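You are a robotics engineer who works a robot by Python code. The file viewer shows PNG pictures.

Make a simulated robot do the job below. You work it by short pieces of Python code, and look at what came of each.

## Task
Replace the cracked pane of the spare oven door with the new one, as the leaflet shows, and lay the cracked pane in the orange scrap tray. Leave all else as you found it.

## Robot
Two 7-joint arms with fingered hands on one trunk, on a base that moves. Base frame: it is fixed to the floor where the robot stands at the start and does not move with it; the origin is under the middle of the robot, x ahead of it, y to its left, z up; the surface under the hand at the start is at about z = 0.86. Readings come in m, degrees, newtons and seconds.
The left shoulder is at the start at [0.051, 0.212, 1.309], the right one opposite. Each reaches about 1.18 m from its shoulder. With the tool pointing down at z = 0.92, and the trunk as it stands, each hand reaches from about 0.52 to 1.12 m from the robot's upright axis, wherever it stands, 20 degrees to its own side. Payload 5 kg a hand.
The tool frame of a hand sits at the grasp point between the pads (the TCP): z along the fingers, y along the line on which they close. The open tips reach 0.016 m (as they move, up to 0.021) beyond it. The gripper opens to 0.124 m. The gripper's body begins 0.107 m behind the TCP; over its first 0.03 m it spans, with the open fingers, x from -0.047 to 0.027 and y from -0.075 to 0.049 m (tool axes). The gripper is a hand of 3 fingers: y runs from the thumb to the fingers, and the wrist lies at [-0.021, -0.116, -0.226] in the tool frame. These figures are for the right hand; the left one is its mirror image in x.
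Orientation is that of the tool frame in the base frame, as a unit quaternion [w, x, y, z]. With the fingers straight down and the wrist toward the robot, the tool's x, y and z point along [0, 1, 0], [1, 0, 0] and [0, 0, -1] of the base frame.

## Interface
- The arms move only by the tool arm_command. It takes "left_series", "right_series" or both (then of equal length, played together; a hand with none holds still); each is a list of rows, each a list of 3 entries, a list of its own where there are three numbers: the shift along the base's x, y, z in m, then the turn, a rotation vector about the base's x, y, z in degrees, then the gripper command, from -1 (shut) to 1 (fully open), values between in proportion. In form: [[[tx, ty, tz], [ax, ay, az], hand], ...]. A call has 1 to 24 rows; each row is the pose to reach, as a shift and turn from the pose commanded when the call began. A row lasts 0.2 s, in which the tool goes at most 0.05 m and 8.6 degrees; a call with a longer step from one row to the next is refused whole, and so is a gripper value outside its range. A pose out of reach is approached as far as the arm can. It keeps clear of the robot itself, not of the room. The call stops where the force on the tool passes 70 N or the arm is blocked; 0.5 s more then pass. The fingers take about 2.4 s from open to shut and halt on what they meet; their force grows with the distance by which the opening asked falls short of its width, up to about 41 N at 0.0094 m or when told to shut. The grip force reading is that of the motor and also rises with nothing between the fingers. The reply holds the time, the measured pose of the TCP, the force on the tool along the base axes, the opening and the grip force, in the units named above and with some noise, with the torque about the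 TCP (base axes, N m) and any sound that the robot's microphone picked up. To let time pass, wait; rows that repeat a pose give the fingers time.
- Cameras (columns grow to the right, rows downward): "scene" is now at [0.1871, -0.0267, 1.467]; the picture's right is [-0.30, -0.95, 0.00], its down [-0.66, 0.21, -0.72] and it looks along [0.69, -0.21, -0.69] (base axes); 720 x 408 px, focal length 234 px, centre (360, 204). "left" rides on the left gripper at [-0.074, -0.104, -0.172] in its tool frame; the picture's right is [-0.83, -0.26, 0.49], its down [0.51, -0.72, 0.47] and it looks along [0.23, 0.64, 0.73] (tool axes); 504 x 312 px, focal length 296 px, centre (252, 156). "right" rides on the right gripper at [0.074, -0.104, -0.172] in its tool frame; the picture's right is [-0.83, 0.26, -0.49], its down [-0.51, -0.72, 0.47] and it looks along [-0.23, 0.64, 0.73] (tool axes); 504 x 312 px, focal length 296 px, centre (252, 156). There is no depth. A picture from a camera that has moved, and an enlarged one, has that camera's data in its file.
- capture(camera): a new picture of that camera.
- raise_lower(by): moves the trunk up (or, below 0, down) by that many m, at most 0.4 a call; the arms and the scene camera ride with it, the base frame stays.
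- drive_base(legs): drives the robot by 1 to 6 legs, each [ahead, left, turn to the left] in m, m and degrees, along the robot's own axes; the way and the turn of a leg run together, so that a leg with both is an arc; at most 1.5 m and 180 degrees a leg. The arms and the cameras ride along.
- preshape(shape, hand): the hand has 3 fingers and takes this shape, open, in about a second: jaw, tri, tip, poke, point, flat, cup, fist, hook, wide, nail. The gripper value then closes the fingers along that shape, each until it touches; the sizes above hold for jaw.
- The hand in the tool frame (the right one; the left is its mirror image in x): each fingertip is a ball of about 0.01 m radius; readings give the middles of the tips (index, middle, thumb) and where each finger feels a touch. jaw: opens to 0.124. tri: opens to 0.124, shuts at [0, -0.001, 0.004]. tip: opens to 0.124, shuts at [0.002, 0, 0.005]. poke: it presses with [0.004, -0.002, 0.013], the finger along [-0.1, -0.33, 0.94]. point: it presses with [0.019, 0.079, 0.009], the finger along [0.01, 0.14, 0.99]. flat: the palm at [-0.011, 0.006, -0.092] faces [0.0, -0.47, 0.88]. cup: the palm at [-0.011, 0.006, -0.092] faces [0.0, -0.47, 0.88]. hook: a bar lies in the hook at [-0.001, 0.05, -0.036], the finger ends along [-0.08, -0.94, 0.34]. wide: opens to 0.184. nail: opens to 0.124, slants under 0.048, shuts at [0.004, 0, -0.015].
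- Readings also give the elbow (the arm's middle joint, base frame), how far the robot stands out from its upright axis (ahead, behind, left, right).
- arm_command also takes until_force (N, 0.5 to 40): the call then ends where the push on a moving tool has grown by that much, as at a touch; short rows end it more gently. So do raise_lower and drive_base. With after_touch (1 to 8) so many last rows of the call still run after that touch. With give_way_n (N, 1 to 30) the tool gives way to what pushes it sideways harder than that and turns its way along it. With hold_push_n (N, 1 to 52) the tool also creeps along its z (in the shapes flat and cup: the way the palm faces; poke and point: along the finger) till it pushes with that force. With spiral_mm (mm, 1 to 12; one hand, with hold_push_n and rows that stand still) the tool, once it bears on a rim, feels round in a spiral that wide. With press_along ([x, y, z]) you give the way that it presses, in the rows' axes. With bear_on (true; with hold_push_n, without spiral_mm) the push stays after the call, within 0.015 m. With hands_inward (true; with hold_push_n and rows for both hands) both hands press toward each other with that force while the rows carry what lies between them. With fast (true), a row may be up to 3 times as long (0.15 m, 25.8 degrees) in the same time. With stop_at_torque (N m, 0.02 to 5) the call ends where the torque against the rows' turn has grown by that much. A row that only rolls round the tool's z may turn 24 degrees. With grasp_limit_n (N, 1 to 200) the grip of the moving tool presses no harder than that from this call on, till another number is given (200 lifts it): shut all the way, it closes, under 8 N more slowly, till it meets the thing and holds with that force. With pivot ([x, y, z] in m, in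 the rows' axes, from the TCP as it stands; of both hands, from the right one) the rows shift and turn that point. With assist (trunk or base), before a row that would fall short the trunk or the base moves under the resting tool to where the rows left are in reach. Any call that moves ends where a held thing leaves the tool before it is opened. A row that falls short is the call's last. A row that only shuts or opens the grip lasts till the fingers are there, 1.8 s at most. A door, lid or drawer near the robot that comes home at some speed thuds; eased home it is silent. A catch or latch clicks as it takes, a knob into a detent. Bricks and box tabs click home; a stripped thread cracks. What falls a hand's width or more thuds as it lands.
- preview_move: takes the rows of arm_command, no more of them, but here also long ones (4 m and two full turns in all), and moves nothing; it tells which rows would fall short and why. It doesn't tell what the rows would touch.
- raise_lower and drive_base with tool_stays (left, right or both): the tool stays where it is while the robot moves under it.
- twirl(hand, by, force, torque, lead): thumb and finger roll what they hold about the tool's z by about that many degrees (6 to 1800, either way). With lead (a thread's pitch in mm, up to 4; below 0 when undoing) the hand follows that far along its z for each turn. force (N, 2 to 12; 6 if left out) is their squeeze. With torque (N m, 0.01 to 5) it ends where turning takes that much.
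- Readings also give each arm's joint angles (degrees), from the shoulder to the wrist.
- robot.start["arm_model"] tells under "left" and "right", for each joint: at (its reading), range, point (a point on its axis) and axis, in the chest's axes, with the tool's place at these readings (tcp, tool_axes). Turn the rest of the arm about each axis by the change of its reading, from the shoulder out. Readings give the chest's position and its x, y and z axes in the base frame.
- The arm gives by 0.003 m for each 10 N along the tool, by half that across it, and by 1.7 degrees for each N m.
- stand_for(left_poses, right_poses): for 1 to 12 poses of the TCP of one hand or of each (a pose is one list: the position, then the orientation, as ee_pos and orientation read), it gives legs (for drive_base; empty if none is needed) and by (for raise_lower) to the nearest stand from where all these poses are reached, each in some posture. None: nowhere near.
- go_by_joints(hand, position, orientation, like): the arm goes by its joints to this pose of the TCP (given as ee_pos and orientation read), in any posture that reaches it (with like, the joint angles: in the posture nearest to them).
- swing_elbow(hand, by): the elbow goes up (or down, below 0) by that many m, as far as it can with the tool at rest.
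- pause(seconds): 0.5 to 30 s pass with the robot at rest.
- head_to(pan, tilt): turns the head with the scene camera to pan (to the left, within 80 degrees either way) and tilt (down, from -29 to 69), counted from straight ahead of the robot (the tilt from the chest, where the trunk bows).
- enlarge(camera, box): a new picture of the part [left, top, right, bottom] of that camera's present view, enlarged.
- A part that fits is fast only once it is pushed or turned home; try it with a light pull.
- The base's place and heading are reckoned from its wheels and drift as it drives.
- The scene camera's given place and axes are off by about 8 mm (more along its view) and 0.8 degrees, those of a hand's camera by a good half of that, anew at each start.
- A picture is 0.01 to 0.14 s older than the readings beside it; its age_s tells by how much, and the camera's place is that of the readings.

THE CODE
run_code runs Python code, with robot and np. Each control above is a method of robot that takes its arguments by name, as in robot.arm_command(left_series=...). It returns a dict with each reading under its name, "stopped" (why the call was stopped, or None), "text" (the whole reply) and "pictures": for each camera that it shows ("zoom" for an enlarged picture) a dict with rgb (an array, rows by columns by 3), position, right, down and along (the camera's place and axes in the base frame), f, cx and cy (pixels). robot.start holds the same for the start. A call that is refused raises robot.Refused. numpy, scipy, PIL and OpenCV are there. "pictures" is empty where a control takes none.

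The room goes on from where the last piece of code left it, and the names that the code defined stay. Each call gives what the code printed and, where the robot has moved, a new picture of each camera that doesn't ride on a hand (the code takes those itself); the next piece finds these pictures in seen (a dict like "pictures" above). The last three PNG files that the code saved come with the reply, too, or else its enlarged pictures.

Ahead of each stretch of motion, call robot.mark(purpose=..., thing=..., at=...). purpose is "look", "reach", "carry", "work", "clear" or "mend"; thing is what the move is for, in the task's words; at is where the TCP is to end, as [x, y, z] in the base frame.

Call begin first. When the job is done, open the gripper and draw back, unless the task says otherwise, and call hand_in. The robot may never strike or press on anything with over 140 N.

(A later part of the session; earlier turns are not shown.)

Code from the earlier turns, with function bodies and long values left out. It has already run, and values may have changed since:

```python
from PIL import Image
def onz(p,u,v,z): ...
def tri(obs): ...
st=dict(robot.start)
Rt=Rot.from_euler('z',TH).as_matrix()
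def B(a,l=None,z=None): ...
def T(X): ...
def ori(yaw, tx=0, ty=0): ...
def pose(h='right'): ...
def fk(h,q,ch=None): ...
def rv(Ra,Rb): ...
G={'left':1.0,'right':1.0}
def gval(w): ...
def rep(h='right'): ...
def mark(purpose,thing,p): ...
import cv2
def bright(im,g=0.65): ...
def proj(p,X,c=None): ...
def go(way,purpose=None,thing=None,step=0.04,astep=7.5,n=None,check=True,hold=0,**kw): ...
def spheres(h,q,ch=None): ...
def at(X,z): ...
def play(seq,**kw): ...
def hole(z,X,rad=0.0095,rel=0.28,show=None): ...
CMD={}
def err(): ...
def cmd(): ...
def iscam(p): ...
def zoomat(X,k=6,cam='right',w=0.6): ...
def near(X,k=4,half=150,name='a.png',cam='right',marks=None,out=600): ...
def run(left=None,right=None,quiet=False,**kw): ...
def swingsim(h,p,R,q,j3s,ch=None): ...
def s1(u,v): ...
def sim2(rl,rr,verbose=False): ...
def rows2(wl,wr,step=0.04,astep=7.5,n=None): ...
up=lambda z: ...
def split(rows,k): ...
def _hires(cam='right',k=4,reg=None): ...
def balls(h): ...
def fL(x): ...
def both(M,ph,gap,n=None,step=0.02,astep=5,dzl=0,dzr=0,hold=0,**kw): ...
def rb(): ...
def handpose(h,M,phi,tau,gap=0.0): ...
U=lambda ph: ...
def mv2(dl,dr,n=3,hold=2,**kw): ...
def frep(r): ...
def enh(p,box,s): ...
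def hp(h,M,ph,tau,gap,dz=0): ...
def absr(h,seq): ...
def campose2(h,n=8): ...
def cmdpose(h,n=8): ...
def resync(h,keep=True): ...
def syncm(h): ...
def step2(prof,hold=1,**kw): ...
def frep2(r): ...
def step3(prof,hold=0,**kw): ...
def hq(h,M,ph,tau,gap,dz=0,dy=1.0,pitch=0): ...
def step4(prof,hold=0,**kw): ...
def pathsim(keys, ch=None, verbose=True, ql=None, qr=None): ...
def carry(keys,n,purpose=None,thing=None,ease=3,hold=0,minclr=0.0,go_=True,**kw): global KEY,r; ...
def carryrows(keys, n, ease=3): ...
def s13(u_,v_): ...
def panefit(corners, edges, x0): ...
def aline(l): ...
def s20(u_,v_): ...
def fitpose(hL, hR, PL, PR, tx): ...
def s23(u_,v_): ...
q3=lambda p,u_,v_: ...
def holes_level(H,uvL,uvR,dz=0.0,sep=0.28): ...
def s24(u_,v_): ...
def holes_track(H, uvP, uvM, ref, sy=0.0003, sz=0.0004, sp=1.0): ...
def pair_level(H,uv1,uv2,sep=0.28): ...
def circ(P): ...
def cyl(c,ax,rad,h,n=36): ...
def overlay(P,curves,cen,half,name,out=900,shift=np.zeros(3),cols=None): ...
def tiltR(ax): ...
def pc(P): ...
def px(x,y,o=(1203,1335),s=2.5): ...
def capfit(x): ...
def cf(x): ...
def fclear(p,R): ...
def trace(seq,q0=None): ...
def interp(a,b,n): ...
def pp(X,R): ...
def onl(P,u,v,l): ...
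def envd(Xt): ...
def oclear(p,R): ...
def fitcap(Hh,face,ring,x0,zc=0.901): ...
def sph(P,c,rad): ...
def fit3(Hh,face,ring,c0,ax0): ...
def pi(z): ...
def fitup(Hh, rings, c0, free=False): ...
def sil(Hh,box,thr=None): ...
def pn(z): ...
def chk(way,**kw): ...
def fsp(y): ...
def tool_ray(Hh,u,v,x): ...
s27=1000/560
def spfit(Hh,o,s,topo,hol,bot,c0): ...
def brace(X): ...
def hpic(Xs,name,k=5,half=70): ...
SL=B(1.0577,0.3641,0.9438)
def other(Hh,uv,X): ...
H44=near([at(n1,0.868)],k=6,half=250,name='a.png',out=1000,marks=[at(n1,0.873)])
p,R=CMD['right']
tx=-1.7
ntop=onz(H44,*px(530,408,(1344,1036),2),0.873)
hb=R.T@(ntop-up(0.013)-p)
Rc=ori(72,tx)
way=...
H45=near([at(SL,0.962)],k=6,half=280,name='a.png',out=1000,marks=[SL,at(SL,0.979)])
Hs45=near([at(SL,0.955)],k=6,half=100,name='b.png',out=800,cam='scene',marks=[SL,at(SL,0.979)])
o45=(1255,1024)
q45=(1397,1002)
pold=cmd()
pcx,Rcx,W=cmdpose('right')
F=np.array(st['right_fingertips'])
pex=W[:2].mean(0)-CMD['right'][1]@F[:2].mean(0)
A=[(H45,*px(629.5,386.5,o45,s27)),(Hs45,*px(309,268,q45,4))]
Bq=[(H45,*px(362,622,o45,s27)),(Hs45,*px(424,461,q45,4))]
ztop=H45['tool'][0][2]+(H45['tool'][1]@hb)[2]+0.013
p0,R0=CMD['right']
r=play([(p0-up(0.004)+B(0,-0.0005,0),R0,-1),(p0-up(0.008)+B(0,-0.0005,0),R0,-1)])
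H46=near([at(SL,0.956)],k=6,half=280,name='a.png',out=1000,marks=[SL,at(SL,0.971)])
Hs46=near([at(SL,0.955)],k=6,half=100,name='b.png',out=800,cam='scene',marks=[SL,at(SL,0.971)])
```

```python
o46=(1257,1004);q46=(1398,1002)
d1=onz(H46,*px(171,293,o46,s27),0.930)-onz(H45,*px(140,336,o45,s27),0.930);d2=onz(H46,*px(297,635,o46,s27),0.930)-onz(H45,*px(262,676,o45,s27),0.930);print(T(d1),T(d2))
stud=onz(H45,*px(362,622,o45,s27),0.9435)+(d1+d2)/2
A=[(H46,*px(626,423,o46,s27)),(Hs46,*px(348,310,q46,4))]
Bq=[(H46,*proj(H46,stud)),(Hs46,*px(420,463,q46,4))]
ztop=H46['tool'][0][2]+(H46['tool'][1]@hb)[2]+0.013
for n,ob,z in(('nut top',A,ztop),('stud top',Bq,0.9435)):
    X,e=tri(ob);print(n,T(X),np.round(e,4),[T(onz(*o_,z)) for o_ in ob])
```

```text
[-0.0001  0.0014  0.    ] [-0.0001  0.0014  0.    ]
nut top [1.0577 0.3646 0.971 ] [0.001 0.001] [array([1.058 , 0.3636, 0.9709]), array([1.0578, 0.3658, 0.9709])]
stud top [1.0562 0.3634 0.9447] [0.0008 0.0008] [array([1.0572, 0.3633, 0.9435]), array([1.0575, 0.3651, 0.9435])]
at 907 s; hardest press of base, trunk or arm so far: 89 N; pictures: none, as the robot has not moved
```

```python
p0,R0=CMD['right'];sh=B(-0.0007,-0.0005,0)
zs=[0.953,0.949,0.946,0.944,0.9425,0.941,0.939,0.937,0.935,0.9335,0.932]
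mark('carry','knurled nut',p0+sh+up(0.934-0.958))
r=play([(p0+sh+up(z-0.958),R0,-1) for z in zs],until_force=3)
print(r['right_fingertips'],T(cmd()+CMD['right'][1]@hb),err())
H47=near([at(SL,0.944)],k=6,half=250,name='a.png',out=1000,marks=[SL])
Hs47=near([at(SL,0.945)],k=6,half=80,name='b.png',out=800,cam='scene',marks=[SL])
```

```text
right t 909.4 T [1.0614 0.3624 0.9286] yaw 72.02 z [ 0.006  0.032 -0.999] F [ 0.1  1.8 -0.3] M [-0.01  0.05 -0.01] w 0.0257 gf 8.1 q [90.9, 12.5, -75.0, 61.4, 74.4, -51.6, -9.1] clr (0.028, 'wrist', 'wall') stop stopped in row 10 (right hand): the force on the tool changed by as much as was asked; the commanded pose now lies on the row's line, as far along as the tool got
  extra {'right_touch': [[0.0054, 0.0155, -0.0153], None, [0.0032, -0.014, -0.0156]], 'stopped in row 10 (right hand)': "the force on the tool changed by as much as was asked; the commanded pose now lies on the row's line, as far along as the tool got"}
[[0.0052, 0.023, -0.0147], [-0.0128, -0.0031, -0.0701], [0.0032, -0.022, -0.017]] [1.0574 0.3628 0.9368] ('read', array([-0.7,  0.8, -2. ]), array([ 0.06,  0.1 , -0.01]), 'cam', array([-0.3,  0.7, -1.7]), array([-0.06, -0.1 ,  0.01]))
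a.png origins [(1339, 1000)] scale 2.0
b.png origins [(1424, 1035)] scale 5.0
at 909 s; hardest press of base, trunk or arm so far: 89 N; pictures: scene, a.png, b.png
```

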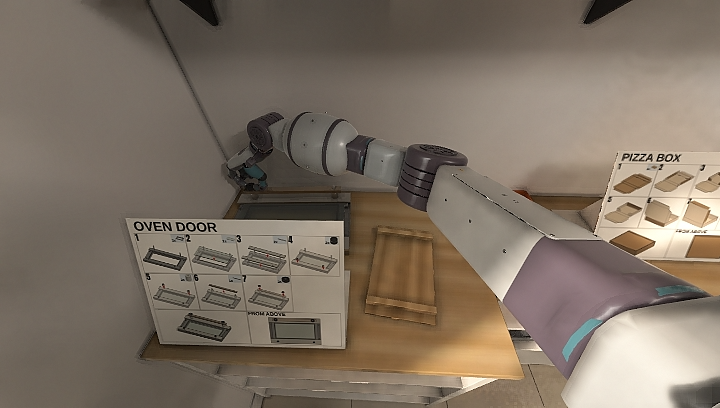

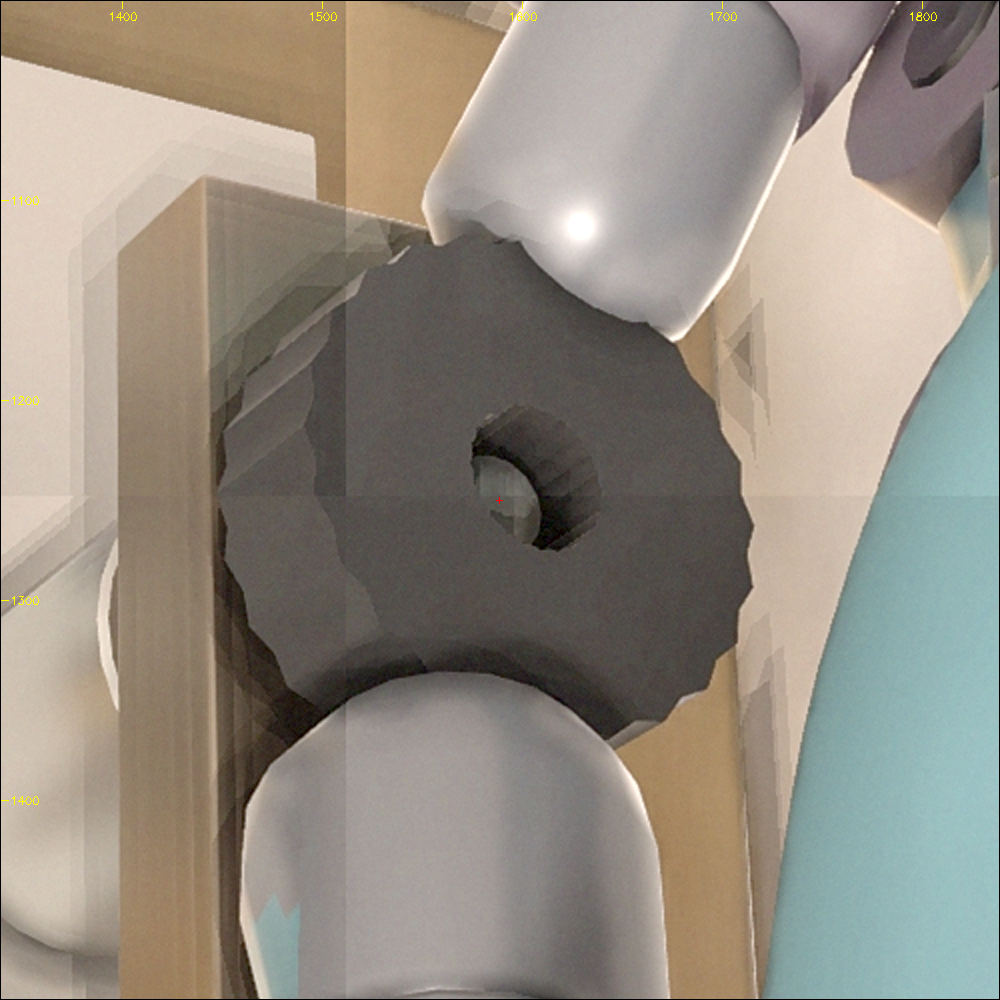

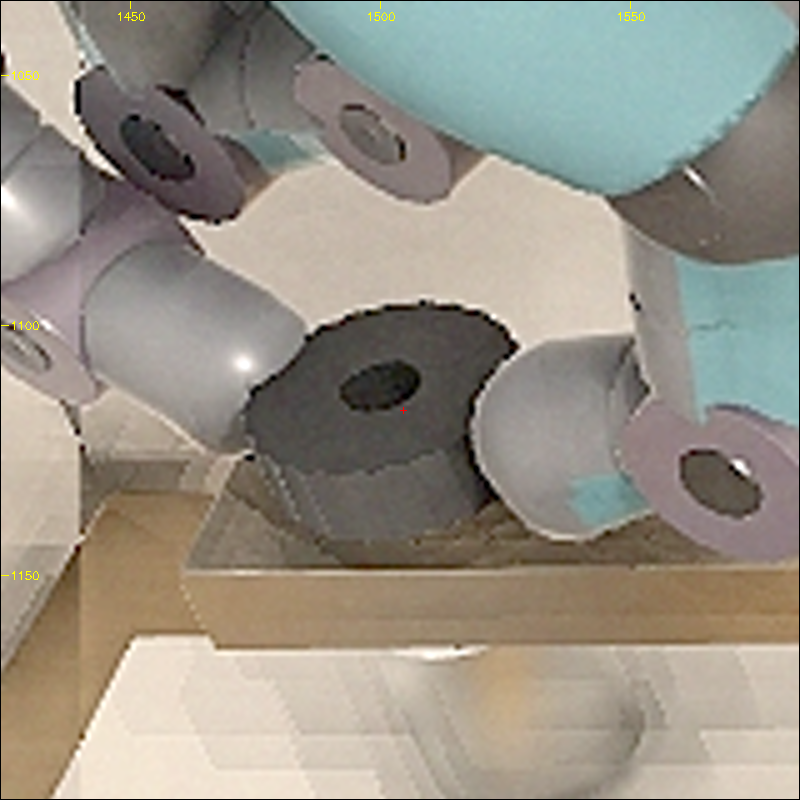

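```python
OFFT=np.array([0.0047,-0.0003,-0.0155]);TX=-1.7
def pt(c,z,y): return at(c,z)-ori(y,TX)@OFFT      # pose that puts the pinch on the axis c at height z
p0,R0=CMD['right'];cL=p0+R0@OFFT;print(T(cL),T(rv(R0,ori(72,TX))))
cL=cL+B(0,0.0005,0);z0=cL[2]
mark('work','knurled nut',pt(cL,z0-0.0012,3))
ys=np.linspace(72,3,7)
seq=[(pt(cL,z0-0.0008,72),ori(72,TX),-1)]+[(pt(cL,z0-0.0008-0.00125*(72-y)/360,y),ori(y,TX),-1) for y in ys[1:]]
print(trace([(a_,b_) for a_,b_,_ in seq])[-1][:4])
try:
    r=play(seq,stop_at_torque=0.25)
    print(err())
    H48=near([at(SL,0.944)],k=6,half=250,name='a.png',out=1000,marks=[SL])
except robot.Refused as e: print('refused',e)
```

```text
[1.0574 0.3623 0.9461] [-0.1329 -0.0591 -0.0453]
((0.018, 'cam', 'lwall'), (0.016, 'idx2', 'wall'), 29, np.float64(0.0))
right t 910.8 T [1.0616 0.3593 0.9302] yaw 39.09 z [ 0.021  0.028 -0.999] F [-0.4 -0.2  0.1] M [-0.03  0.05 -0.04] w 0.0256 gf 8.2 q [90.8, 13.1, -78.7, 70.8, 45.5, -58.9, 42.4] clr (0.028, 'hand', 'wall') stop stopped in row 5 (right hand): the torque grew by the amount asked; the commanded pose is now the measured one
  extra {'right_touch': [[0.0056, 0.0149, -0.0148], None, [0.0022, -0.0141, -0.0161]], 'stopped in row 5 (right hand)': 'the torque grew by the amount asked; the commanded pose is now the measured one'}
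('read', array([ 0.8, -0.5,  0.2]), array([0.1 , 0.05, 0.03]), 'cam', array([ 1.5, -0.5,  0.5]), array([-0.1 , -0.05, -0.03]))
a.png origins [(1329, 1001)] scale 2.0
at 911 s; hardest press of base, trunk or arm so far: 89 N; pictures: scene, a.png
```

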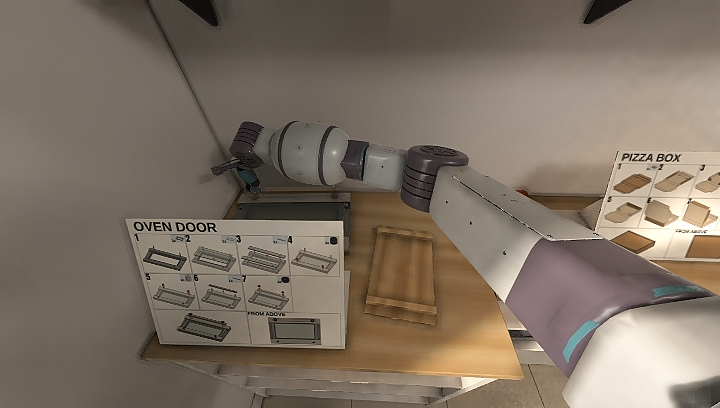

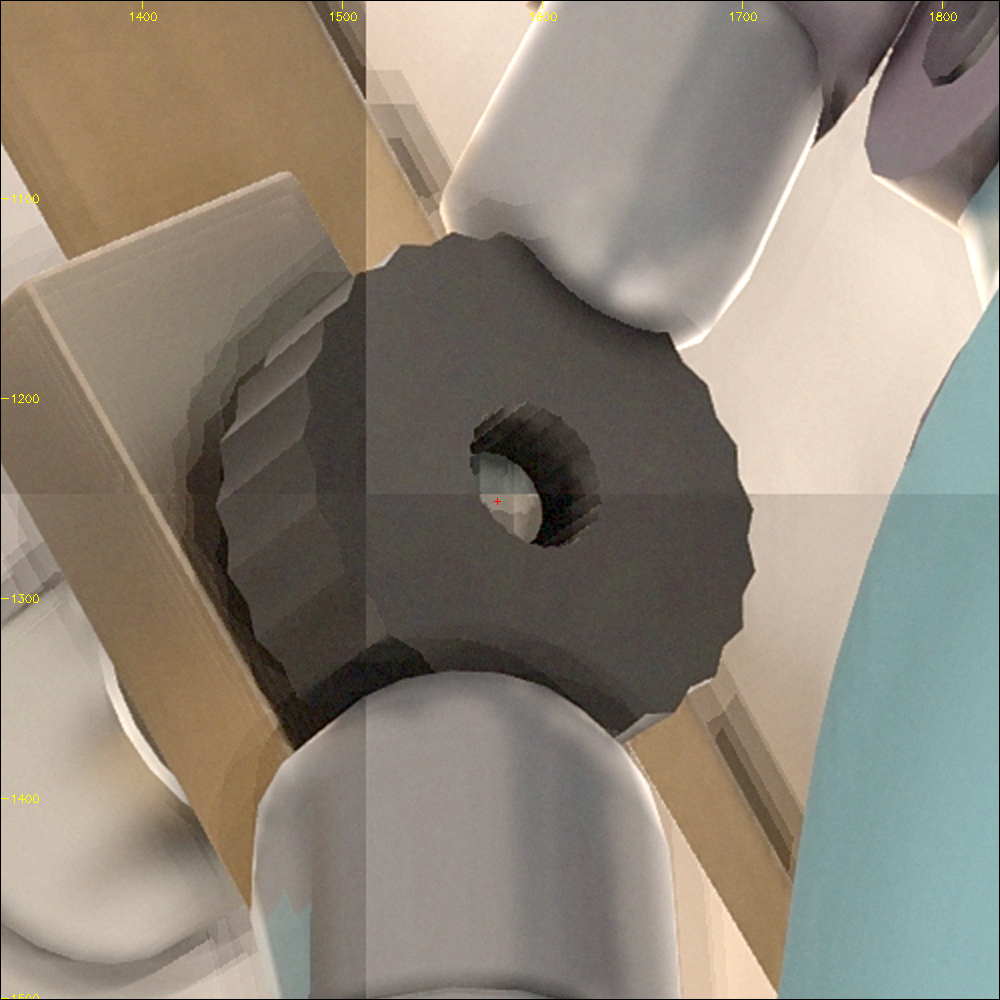

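```python
p0,R0=CMD['right']
h=onz(H48,*px(535,476,(1329,1001),2),0.9475);print('hole',T(h),'pinch',T(p0+R0@OFFT))
c_=p0+R0@OFFT;cL=at((c_+cL)/2,c_[2]);z0=cL[2]
ys=np.linspace(39,3,8)
seq=[(pt(cL,z0-0.0005-0.00125*(39-y)/360,y),ori(y,TX),-1) for y in ys[1:]]
r=play(seq,stop_at_torque=0.25)
print(err())
H49=near([at(SL,0.944)],k=6,half=250,name='a.png',out=1000,marks=[SL])
```

```text
hole [1.0579 0.364  0.9475] pinch [1.0573 0.3629 0.9455]
right t 912.7 T [1.0592 0.3572 0.9301] yaw 2.77 z [ 0.03   0.009 -1.   ] F [-1.3  0.7  0.9] M [ 0.04 -0.03  0.03] w 0.025 gf 3.7 q [89.4, 6.1, -76.9, 68.0, 29.7, -81.7, 77.0] clr (0.019, 'cam', 'lwall') stop None
  extra {'right_touch': [[0.0037, 0.0147, -0.0144], None, [0.0034, -0.0141, -0.0167]]}
('read', array([ 0.9, -1. ,  0.7]), array([ 0.42, -0.04, -0.22]), 'cam', array([-0.2, -2. ,  0.3]), array([0.32, 0.1 , 0.02]))
a.png origins [(1324, 1000)] scale 2.0
at 913 s; hardest press of base, trunk or arm so far: 89 N; pictures: scene, a.png
```

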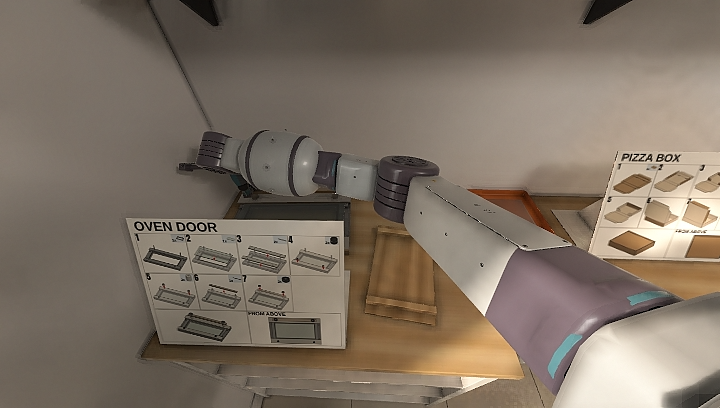

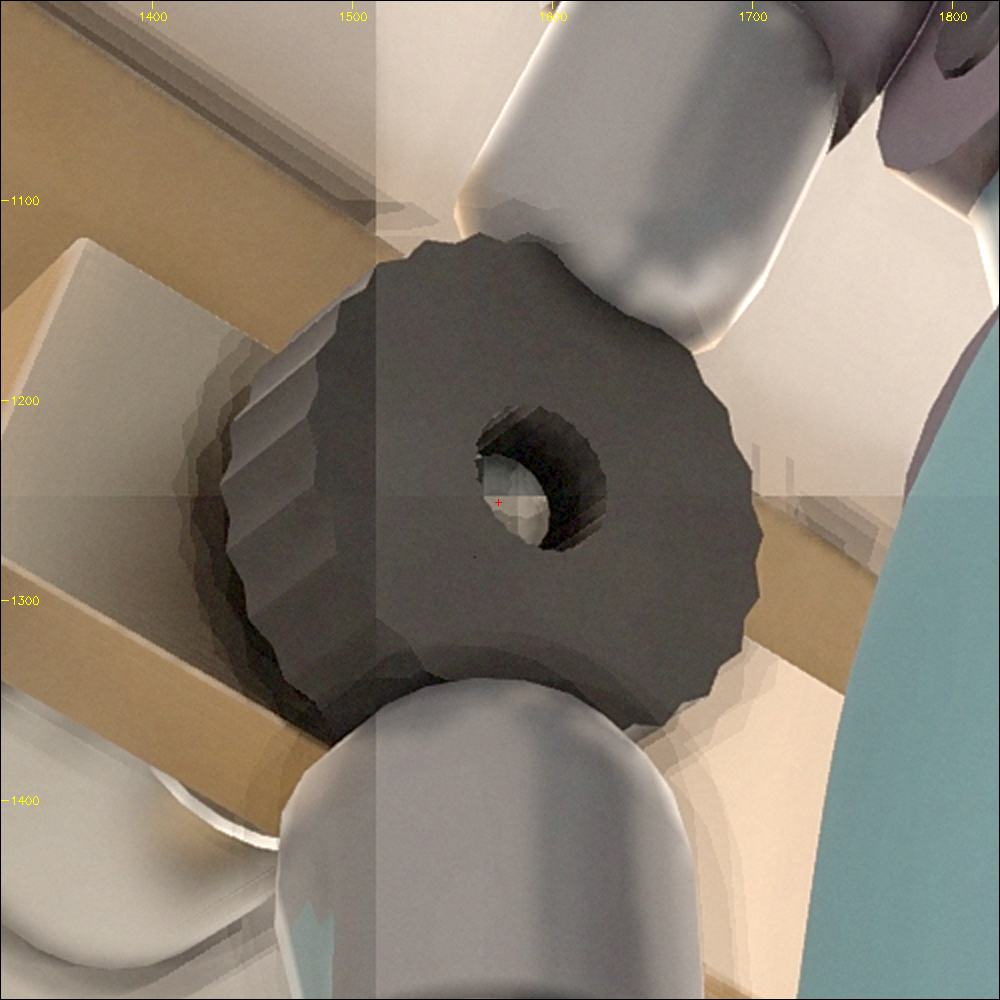

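```python
def clearall(q=None):
    q=st['right_joint angles'] if q is None else q
    S=spheres('right',q);X=np.array([s[0] for s in S])@Rt;rr=np.array([s[1] for s in S])
    return {k:(round(float((d-rr).min()),3),S[(d-rr).argmin()][2]) for k,d in envd(X).items() if k in('leaf','wall','lwall')}
def nstroke(c,z,y0,y1,wo=0.036,wg=0.019,limit=10,astep=10,bstep=15):
    # from the end of the last stroke (yaw y1): open, swing back to y0, pinch, turn to y1
    zc=(cmd()+CMD['right'][1]@OFFT)[2]
    kb=int(np.ceil(abs(y0-y1)/bstep));k=int(np.ceil(abs(y0-y1)/astep));dz=-0.00125*abs(y0-y1)/360
    seq=[(*CMD['right'],gval(wo))]
    seq+=[(pt(c,zc+(z-zc)*(i+1)/kb,y1+(y0-y1)*(i+1)/kb),ori(y1+(y0-y1)*(i+1)/kb,TX),gval(wo)) for i in range(kb)]
    seq+=[(pt(c,z,y0),ori(y0,TX),gval(wg))]
    seq+=[(pt(c,z+(dz-0.0003)*(i+1)/k,y0+(y1-y0)*(i+1)/k),ori(y0+(y1-y0)*(i+1)/k,TX),gval(wg)) for i in range(k)]
    return play(seq,grasp_limit_n=limit,quiet=True)
def shot(c,z=0.945,half=150):
    Z=zoomat(at(c,z));u,v=proj(Z,at(c,z))
    return np.array(Image.fromarray(bright(Z['rgb'])).crop((int(u)-half,int(v)-half,int(u)+half,int(v)+half)).resize((450,450),Image.LANCZOS))
cL=B(1.0576,0.3637,0);ztop=0.9473;tiles=[shot(cL)];tot=69
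mark('work','knurled nut',pt(cL,0.9415,3))
for i in range(3):
    r=nstroke(cL,max(ztop-0.0035,0.9412),72,3);ztop-=0.00024;tot+=69
    print(i,tot,st['clock'],st['right_grip_width'],st['right_gripper_force'],T(st['right_force']).round(1),st['right_wrist_torque'],T(pose()[0]+pose()[1]@OFFT),clearall(),st['right_joint angles'][2],r['stopped'],r.get('heard'))
    tiles.append(shot(cL))
    if r['stopped']: break
Image.fromarray(np.hstack(tiles)).save('a.png')
```

```text
0 138 917.6 0.0237 6.8 [ 1.1 -0.6  0.9] [0.04, -0.01, 0.05] [1.0579 0.3634 0.9428] {'leaf': (0.042, 'fore'), 'wall': (0.027, 'hand'), 'lwall': (0.02, 'cam')} -78.5 None None
1 207 922.9 0.0233 10.1 [-1.7 -2.   0.8] [0.03, -0.06, 0.04] [1.0579 0.3638 0.9428] {'leaf': (0.043, 'fore'), 'wall': (0.027, 'hand'), 'lwall': (0.02, 'cam')} -79.5 None None
2 276 928.0 0.023 5.7 [ 0.6 -0.1  0.8] [0.01, 0.0, 0.0] [1.0578 0.3636 0.943 ] {'leaf': (0.046, 'fore'), 'wall': (0.028, 'hand'), 'lwall': (0.018, 'cam')} -81.8 None None
at 928 s; hardest press of base, trunk or arm so far: 89 N; pictures: scene, a.png
```

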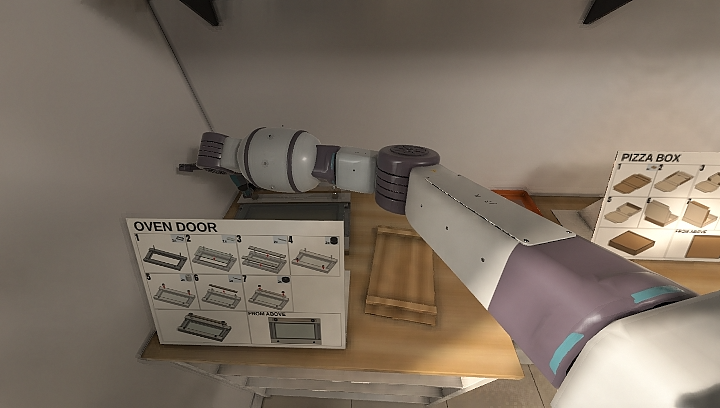

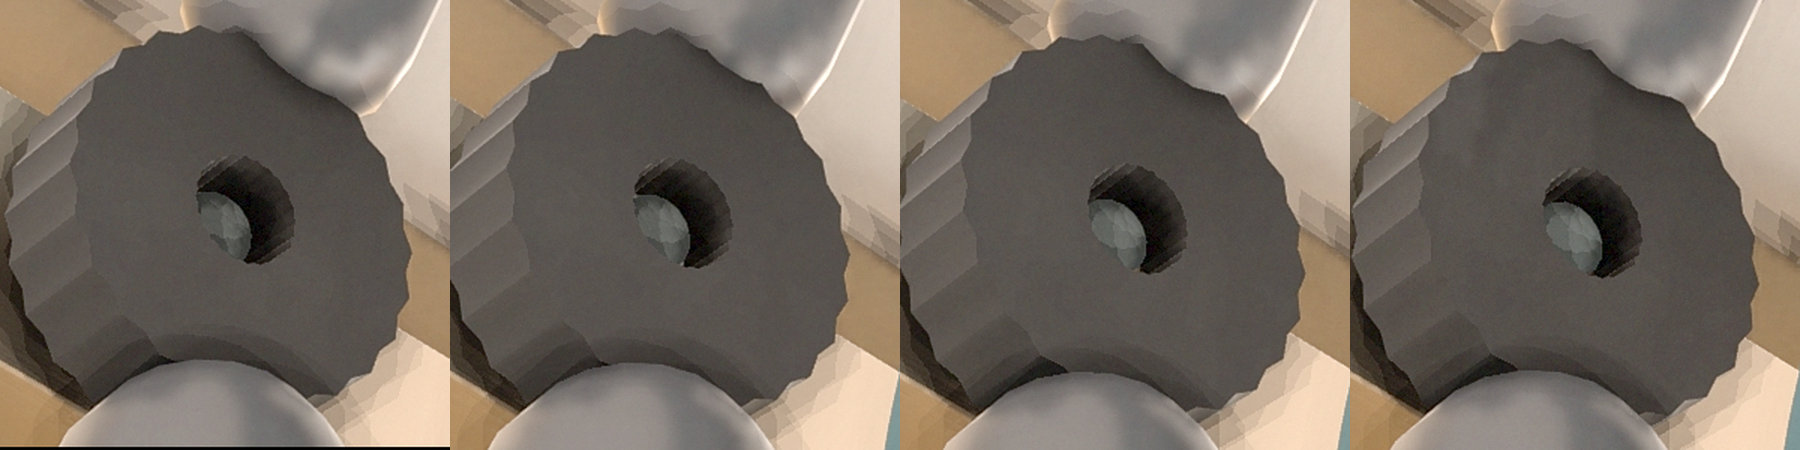

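```python
tiles=[]
for i in range(9):
    r=nstroke(cL,max(ztop-0.0035,0.9417),72,3);ztop-=0.00023;tot+=69
    ca=clearall()
    print(i,tot,st['clock'],st['right_grip_width'],st['right_gripper_force'],T(st['right_force']).round(1),st['right_wrist_torque'],T(pose()[0]+pose()[1]@OFFT),ca,st['right_joint angles'][2],r['stopped'],r.get('heard'))
    if i%3==2 or i==0: tiles.append(shot(cL))
    if r['stopped'] or r.get('heard') or ca['leaf'][0]<0.025 or abs(st['right_wrist_torque'][2])>0.12 or np.linalg.norm(st['right_force'])>7 or st['right_grip_width']<0.021: break
Image.fromarray(np.hstack(tiles)).save('a.png')
```

```text
0 345 932.9 0.0229 9.3 [2.1 2.6 0.8] [-0.01, 0.02, -0.01] [1.0581 0.3635 0.943 ] {'leaf': (0.051, 'fore'), 'wall': (0.026, 'hand'), 'lwall': (0.018, 'cam')} -85.1 None None
1 414 938.2 0.0225 9.9 [ 1.7 -0.2  0.1] [-0.01, 0.01, 0.0] [1.0575 0.3627 0.9435] {'leaf': (0.055, 'fore'), 'wall': (0.027, 'hand'), 'lwall': (0.018, 'cam')} -88.2 None None
2 483 943.0 0.0227 10.1 [-0.5 -2.6  1.1] [0.04, -0.01, 0.03] [1.0573 0.3628 0.9402] {'leaf': (0.062, 'fore'), 'wall': (0.025, 'hand'), 'lwall': (0.021, 'cam')} -92.4 None None
3 552 948.4 0.0234 7.5 [-0.5 -1.1  1.6] [0.03, -0.04, 0.05] [1.058  0.3642 0.9416] {'leaf': (0.065, 'fore'), 'wall': (0.028, 'hand'), 'lwall': (0.02, 'cam')} -96.6 None None
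4 621 953.7 0.0227 9.8 [1.3 0.6 0.4] [0.02, 0.06, 0.03] [1.0582 0.3645 0.9413] {'leaf': (0.074, 'fore'), 'wall': (0.025, 'hand'), 'lwall': (0.018, 'cam')} -100.7 None None
5 690 959.1 0.0228 10.1 [-0.3 -0.8 -0.2] [0.01, 0.04, 0.01] [1.0585 0.3642 0.9411] {'leaf': (0.079, 'fore'), 'wall': (0.025, 'hand'), 'lwall': (0.019, 'cam')} -105.2 None None
6 759 964.0 0.0236 4.1 [-0.2 -0.   0.6] [0.0, 0.0, 0.06] [1.0586 0.3648 0.9426] {'leaf': (0.084, 'fore'), 'wall': (0.026, 'hand'), 'lwall': (0.018, 'cam')} -109.9 None None
7 828 969.2 0.0237 10.1 [ 1.9 -2.2  0. ] [0.03, -0.01, 0.01] [1.0585 0.3644 0.9427] {'leaf': (0.085, 'fore'), 'wall': (0.027, 'hand'), 'lwall': (0.018, 'cam')} -111.8 None None
8 897 974.7 0.0234 10.4 [ 0.  -0.2  0.3] [0.0, 0.01, 0.01] [1.0576 0.3626 0.9417] {'leaf': (0.086, 'fore'), 'wall': (0.026, 'hand'), 'lwall': (0.019, 'cam')} -114.1 None None
at 975 s; hardest press of base, trunk or arm so far: 89 N; pictures: scene, a.png
```

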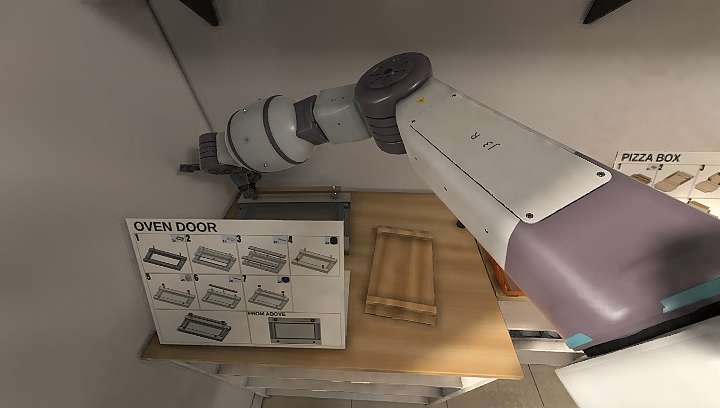

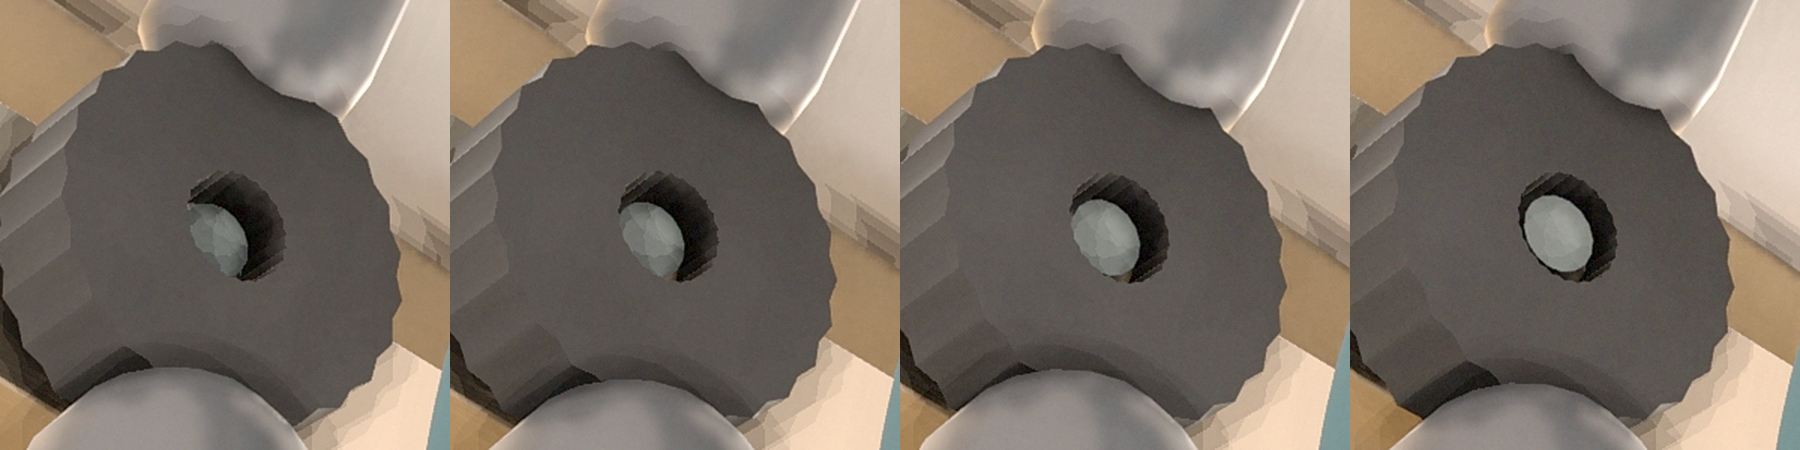

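```python
def clearall(q=None):
    q=st['right_joint angles'] if q is None else q
    S=spheres('right',q);X=np.array([s[0] for s in S])@Rt;rr=np.array([s[1] for s in S])
    return {k:(round(float((d-rr).min()),3),S[(d-rr).argmin()][2]) for k,d in envd(X).items() if k in('leaf','wall','lwall','shelf')}
print(clearall(),T(st['right_elbow']),st['right_joint angles'])
def regrip(c,z,y0,y1,wo=0.036,wg=0.019,limit=10,bstep=15,n=1):
    zc=(cmd()+CMD['right'][1]@OFFT)[2];kb=max(1,int(np.ceil(abs(y0-y1)/bstep)))
    seq=[(*CMD['right'],gval(wo))]
    seq+=[(pt(c,zc+(z-zc)*(i+1)/kb,y1+(y0-y1)*(i+1)/kb),ori(y1+(y0-y1)*(i+1)/kb,TX),gval(wo)) for i in range(kb)]
    seq+=[(pt(c,z,y0),ori(y0,TX),gval(wg))]*n
    return play(seq,grasp_limit_n=limit,quiet=True)
def tturn(c,z,y0,y1,tq,astep=6,dz=True):
    k=int(np.ceil(abs(y0-y1)/astep));d=-0.00125*abs(y0-y1)/360 if dz else 0
    return play([(pt(c,z+d*(i+1)/k,y0+(y1-y0)*(i+1)/k),ori(y0+(y1-y0)*(i+1)/k,TX),G['right']) for i in range(k)],stop_at_torque=tq,quiet=True)
def yawnow():
    Rr=Rt.T@CMD['right'][1];return float(np.degrees(np.arctan2(Rr[1,1],Rr[0,1])))
tiles=[]
if clearall()['shelf'][0]>0.04:
  for i in range(5):
    if i<2: r=nstroke(cL,0.9415,72,3)
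    else:
        regrip(cL,0.9413,72,3,limit=13);r=tturn(cL,0.9413,72,3,0.2)
    tot+=72-yawnow();ca=clearall()
    print(i,round(tot),round(yawnow(),1),st['clock'],st['right_grip_width'],st['right_gripper_force'],T(st['right_force']).round(1),st['right_wrist_torque'],T(pose()[0]+pose()[1]@OFFT),ca,st['right_joint angles'][2],r['stopped'],r.get('heard'))
    tiles.append(shot(cL))
    if r['stopped'] or r.get('heard') or ca['shelf'][0]<0.035 or abs(st['right_wrist_torque'][2])>0.12 or np.linalg.norm(st['right_force'])>7 or st['right_grip_width']<0.0205: break
  Image.fromarray(np.hstack(tiles[-4:])).save('a.png')
```

```text
{'leaf': (0.086, 'fore'), 'wall': (0.026, 'hand'), 'lwall': (0.019, 'cam'), 'shelf': (0.088, 'upper')} [ 0.8298 -0.0704  1.3041] [110.9, 3.8, -114.1, 67.4, 58.8, -64.9, 94.0]
0 966 3.0 979.7 0.0227 5.3 [-0.1  1.   0.7] [0.01, 0.0, 0.04] [1.0579 0.3628 0.9418] {'leaf': (0.087, 'fore'), 'wall': (0.026, 'hand'), 'lwall': (0.019, 'cam'), 'shelf': (0.09, 'upper')} -113.2 None None
1 1035 3.0 985.4 0.0226 10.7 [-1.3  2.7  0.3] [-0.02, -0.02, 0.05] [1.0575 0.3631 0.9419] {'leaf': (0.087, 'fore'), 'wall': (0.027, 'hand'), 'lwall': (0.018, 'cam'), 'shelf': (0.083, 'upper')} -115.3 None None
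2 1104 3.0 992.3 0.0226 12.9 [-1.1  1.8  0.4] [0.0, -0.01, 0.01] [1.058  0.3628 0.9408] {'leaf': (0.089, 'fore'), 'wall': (0.025, 'hand'), 'lwall': (0.018, 'cam'), 'shelf': (0.084, 'upper')} -114.8 None None
3 1173 3.0 998.8 0.0226 13.2 [ 2.4  2.1 -0.2] [0.02, 0.02, 0.11] [1.0574 0.363  0.9407] {'leaf': (0.088, 'fore'), 'wall': (0.026, 'hand'), 'lwall': (0.018, 'cam'), 'shelf': (0.088, 'upper')} -113.9 None None
4 1242 3.0 1007.3 0.0227 13.0 [-0.5 -1.1  1.5] [0.01, 0.0, 0.16] [1.0581 0.3629 0.9408] {'leaf': (0.086, 'fore'), 'wall': (0.025, 'hand'), 'lwall': (0.021, 'cam'), 'shelf': (0.094, 'upper')} -112.3 None None
at 1007 s; hardest press of base, trunk or arm so far: 89 N; pictures: scene, a.png
```

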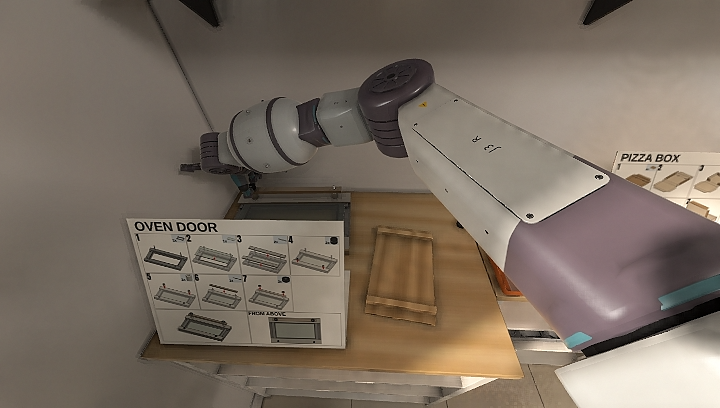

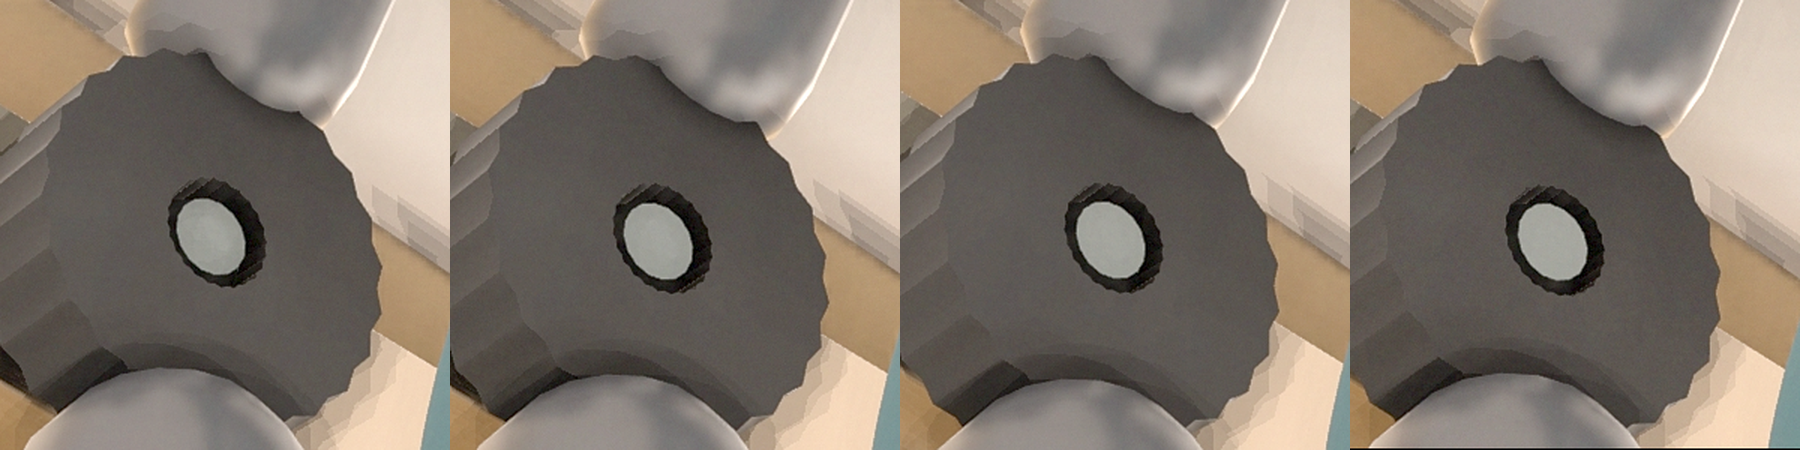

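```python
def teeth(c,z=0.9437):
    # phase (degrees, mod 15) of the knurl in the table frame, from the nut's top outline on the camera's right side
    Z=zoomat(at(c,z));h=None
    g=cv2.GaussianBlur(np.asarray(Z['rgb']).astype(np.float32).mean(2),(0,0),0.8)
    hh=hole(Z,at(c,z),rad=0.007,rel=0.2);cc_=hh[0] if hh and 6<hh[1]<10 else at(c,z)
    y=yawnow();angs=np.arange(y-112,y-52,0.5);rs=np.arange(0.0125,0.0165,0.00004);edge=[]
    from scipy.ndimage import map_coordinates
    for a_ in angs:
        d=B(np.cos(np.radians(a_)),np.sin(np.radians(a_)),0);uv=np.array([proj(Z,cc_+d*r_) for r_ in rs[[0,-1]]])
        t=np.linspace(0,1,len(rs));v=map_coordinates(g,[uv[0,1]+(uv[1,1]-uv[0,1])*t-0.5,uv[0,0]+(uv[1,0]-uv[0,0])*t-0.5],order=1)
        edge.append(rs[np.argmax(np.gradient(v))])
    e=np.array(edge);e=e-np.polyval(np.polyfit(angs,e,2),angs);zc_=np.sum(e*np.exp(1j*np.radians(angs)*24))
    return round(float(np.degrees(np.angle(zc_))/24%15),1),round(float(abs(zc_)/len(e)*2000),2)
print('before',teeth(cL))
regrip(cL,0.9385,26,3,limit=24,wg=0.010,n=3);rep();print(st['right_fingertips'],teeth(cL))
tiles=[shot(cL)]
y=26
for i in range(4):
    r=tturn(cL,0.9385,y,y-6,0.3,astep=3,dz=False);y=yawnow()
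    print(round(y,1),st['right_grip_width'],st['right_gripper_force'],T(st['right_force']).round(1),st['right_wrist_torque'],teeth(cL),r['stopped'],r.get('heard'))
    tiles.append(shot(cL))
    if r['stopped'] or r.get('heard') or st['right_wrist_torque'][2]>0.33: break
Image.fromarray(np.hstack(tiles[-4:])).save('a.png')
```

```text
before (7.7, 0.24)
right t 1010.8 T [1.061  0.3589 0.9226] yaw 25.68 z [ 0.017  0.016 -1.   ] F [ 1.  -2.5  0.1] M [-0.02  0.15 -0.19] w 0.0231 gf 24.6 q [110.8, 8.9, -113.2, 70.5, 59.3, -50.1, 73.6] clr (0.024, 'hand', 'wall') stop None
[[0.0066, 0.0208, -0.0146], [-0.0111, -0.0056, -0.0692], [0.0042, -0.0243, -0.0171]] (8.0, 0.24)
20.0 0.0229 24.4 [ 1.2 -2.4  0.8] [0.02, 0.04, -0.08] (7.8, 0.21) None None
14.0 0.0229 24.4 [-0.1 -0.4  0.4] [0.05, -0.04, 0.13] (7.5, 0.24) None None
8.0 0.0229 23.6 [ 0.5 -2.7  1. ] [0.05, -0.02, 0.18] (6.7, 0.24) None None
2.0 0.0228 24.1 [ 3.3 -1.5  0.3] [0.05, 0.03, 0.13] (4.6, 0.23) None None
at 1014 s; hardest press of base, trunk or arm so far: 89 N; pictures: scene, a.png
```

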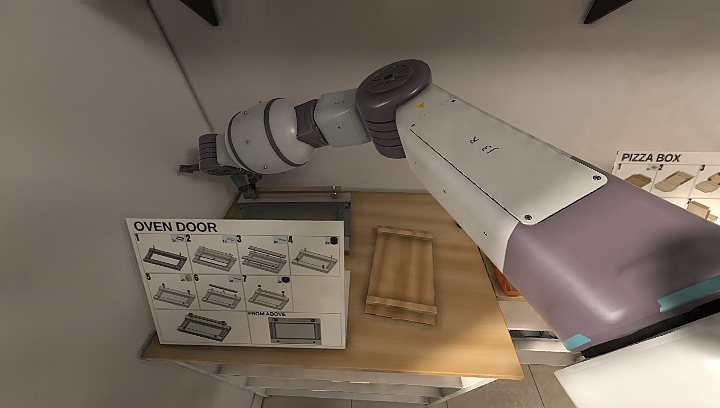

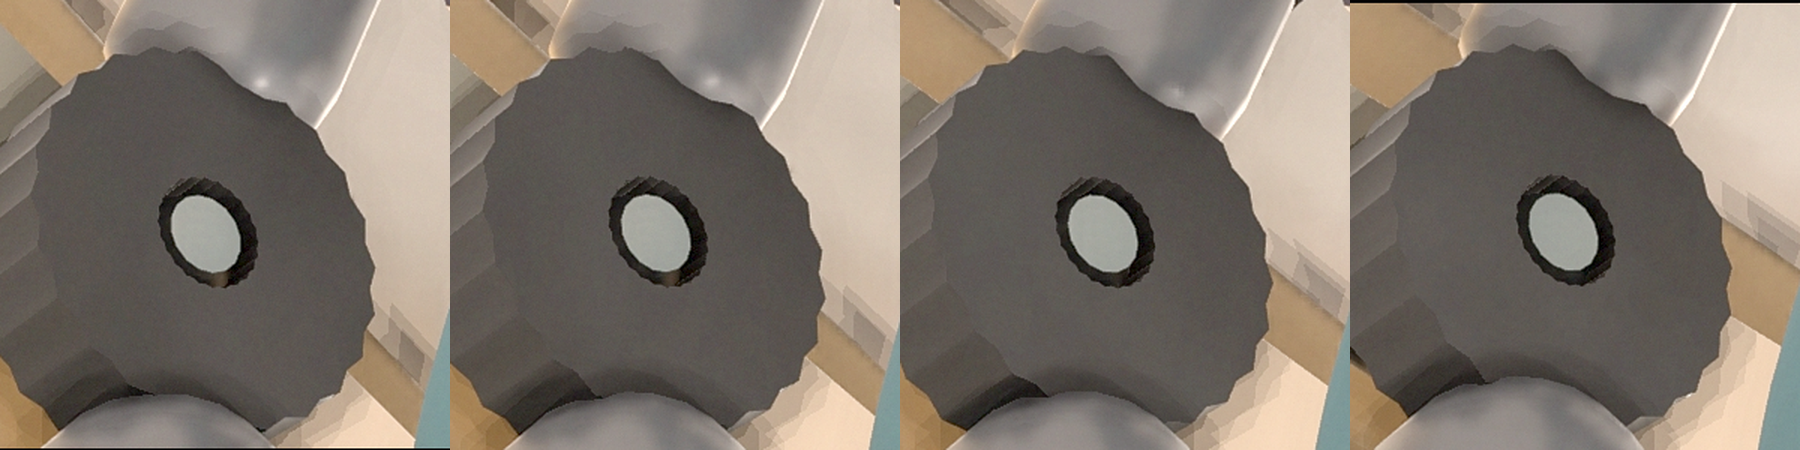

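```python
regrip(cL,0.9409,64,2,limit=26,wg=0.008,n=3);ph=teeth(cL)[0];print(st['right_wrist_torque'],ph,T(st['right_force']).round(1))
y=64;tiles=[];acc=0
for step in (16,8,8,8,7,7,7):
    r=tturn(cL,0.9409,y,y-step,0.6,astep=4,dz=False);y=yawnow();ph2=teeth(cL)[0];d=(ph-ph2+2)%15-2;ph=ph2;acc+=d
    print(round(y,1),st['right_grip_width'],st['right_gripper_force'],T(st['right_force']).round(1),st['right_wrist_torque'],'nut',round(d,1),round(acc,1),r['stopped'],r.get('heard'))
    tiles.append(shot(cL))
    if r['stopped'] or r.get('heard') or st['right_wrist_torque'][2]>0.35 or st['right_grip_width']<0.019: break
Image.fromarray(np.hstack(tiles[-4:])).save('a.png')
```

```text
[-0.03, 0.02, -0.03] 5.7 [ 3.1  0.8 -0.4]
48.0 0.0223 26.1 [ 5.2 -0.4  0.5] [0.03, 0.07, 0.12] nut 0.8 0.8 None None
40.0 0.0222 25.8 [ 4.  -0.8  0.8] [0.01, 0.05, 0.2] nut 2.3 3.1 None None
32.0 0.0221 26.1 [ 4.  -1.8  1. ] [0.07, 0.05, 0.2] nut 7.8 10.9 None None
24.0 0.0219 25.8 [ 3.  -5.6  0.3] [0.12, 0.05, 0.27] nut 8.5 19.4 None None
17.0 0.0219 25.8 [ 1.2 -6.4  1.5] [0.14, 0.02, 0.29] nut 5.6 25.0 None None
10.0 0.022 25.6 [ 2.9 -3.7 -0.1] [0.11, 0.05, 0.21] nut 1.7 26.7 None None
3.0 0.0221 26.1 [ 2.2 -3.   0.4] [0.08, 0.02, 0.29] nut 2.9 29.6 None None
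at 1024 s; hardest press of base, trunk or arm so far: 89 N; pictures: scene, a.png
```

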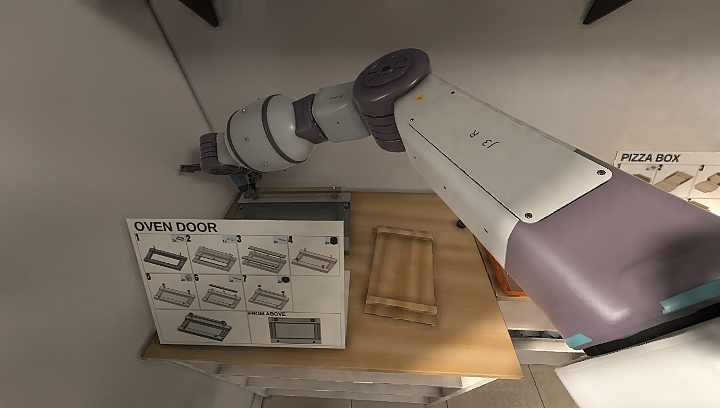

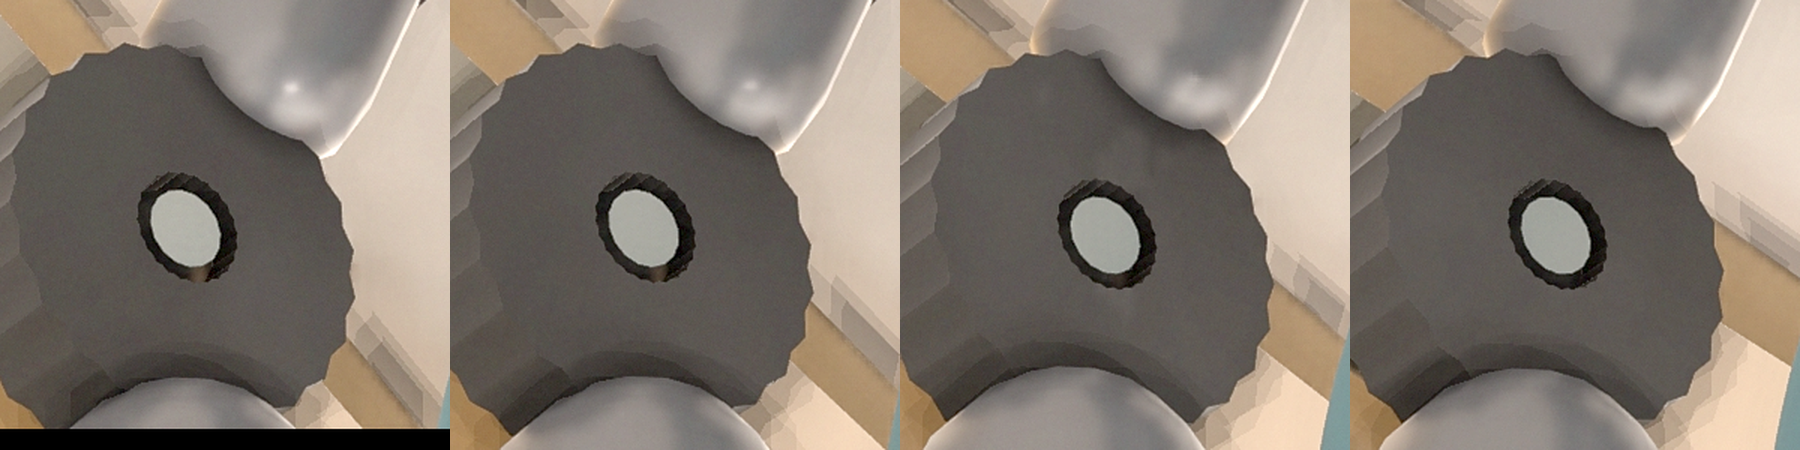

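```python
cL=B(1.0580,0.3634,0)
regrip(cL,0.9408,50,3,limit=32,wg=0.006,n=3);ph2=teeth(cL)[0];print(st['right_wrist_torque'],ph,ph2,T(st['right_force']).round(1));ph=ph2
y=50;tiles=[];acc=0
for step in (18,8,7,7,7):
    r=tturn(cL,0.9408,y,y-step,0.6,astep=4,dz=False);y=yawnow();ph2=teeth(cL)[0];d=(ph-ph2+2)%15-2;ph=ph2;acc+=d
    print(round(y,1),st['right_grip_width'],st['right_gripper_force'],T(st['right_force']).round(1),st['right_wrist_torque'],'nut',round(d,1),round(acc,1),r['stopped'],r.get('heard'))
    tiles.append(shot(cL))
    if r['stopped'] or r.get('heard') or st['right_wrist_torque'][2]>0.37 or st['right_grip_width']<0.019: break
Image.fromarray(np.hstack(tiles[-4:])).save('a.png')
```

```text
[0.01, 0.0, -0.19] 6.1 7.5 [2.4 0.5 0.8]
32.0 0.0207 31.8 [2.  0.9 0.5] [0.03, -0.01, 0.27] nut 1.8 1.8 None None
24.0 0.0204 32.1 [ 2.  -0.9  0.1] [0.06, -0.02, 0.27] nut 6.8 8.6 None None
17.0 0.0206 31.8 [ 1.7 -2.9  0. ] [0.1, 0.0, 0.34] nut 6.2 14.8 None None
10.0 0.0206 31.9 [ 3.2 -2.2 -0.3] [0.03, -0.03, 0.41] nut 5.2 20.0 None None
at 1032 s; hardest press of base, trunk or arm so far: 89 N; pictures: scene, a.png
```

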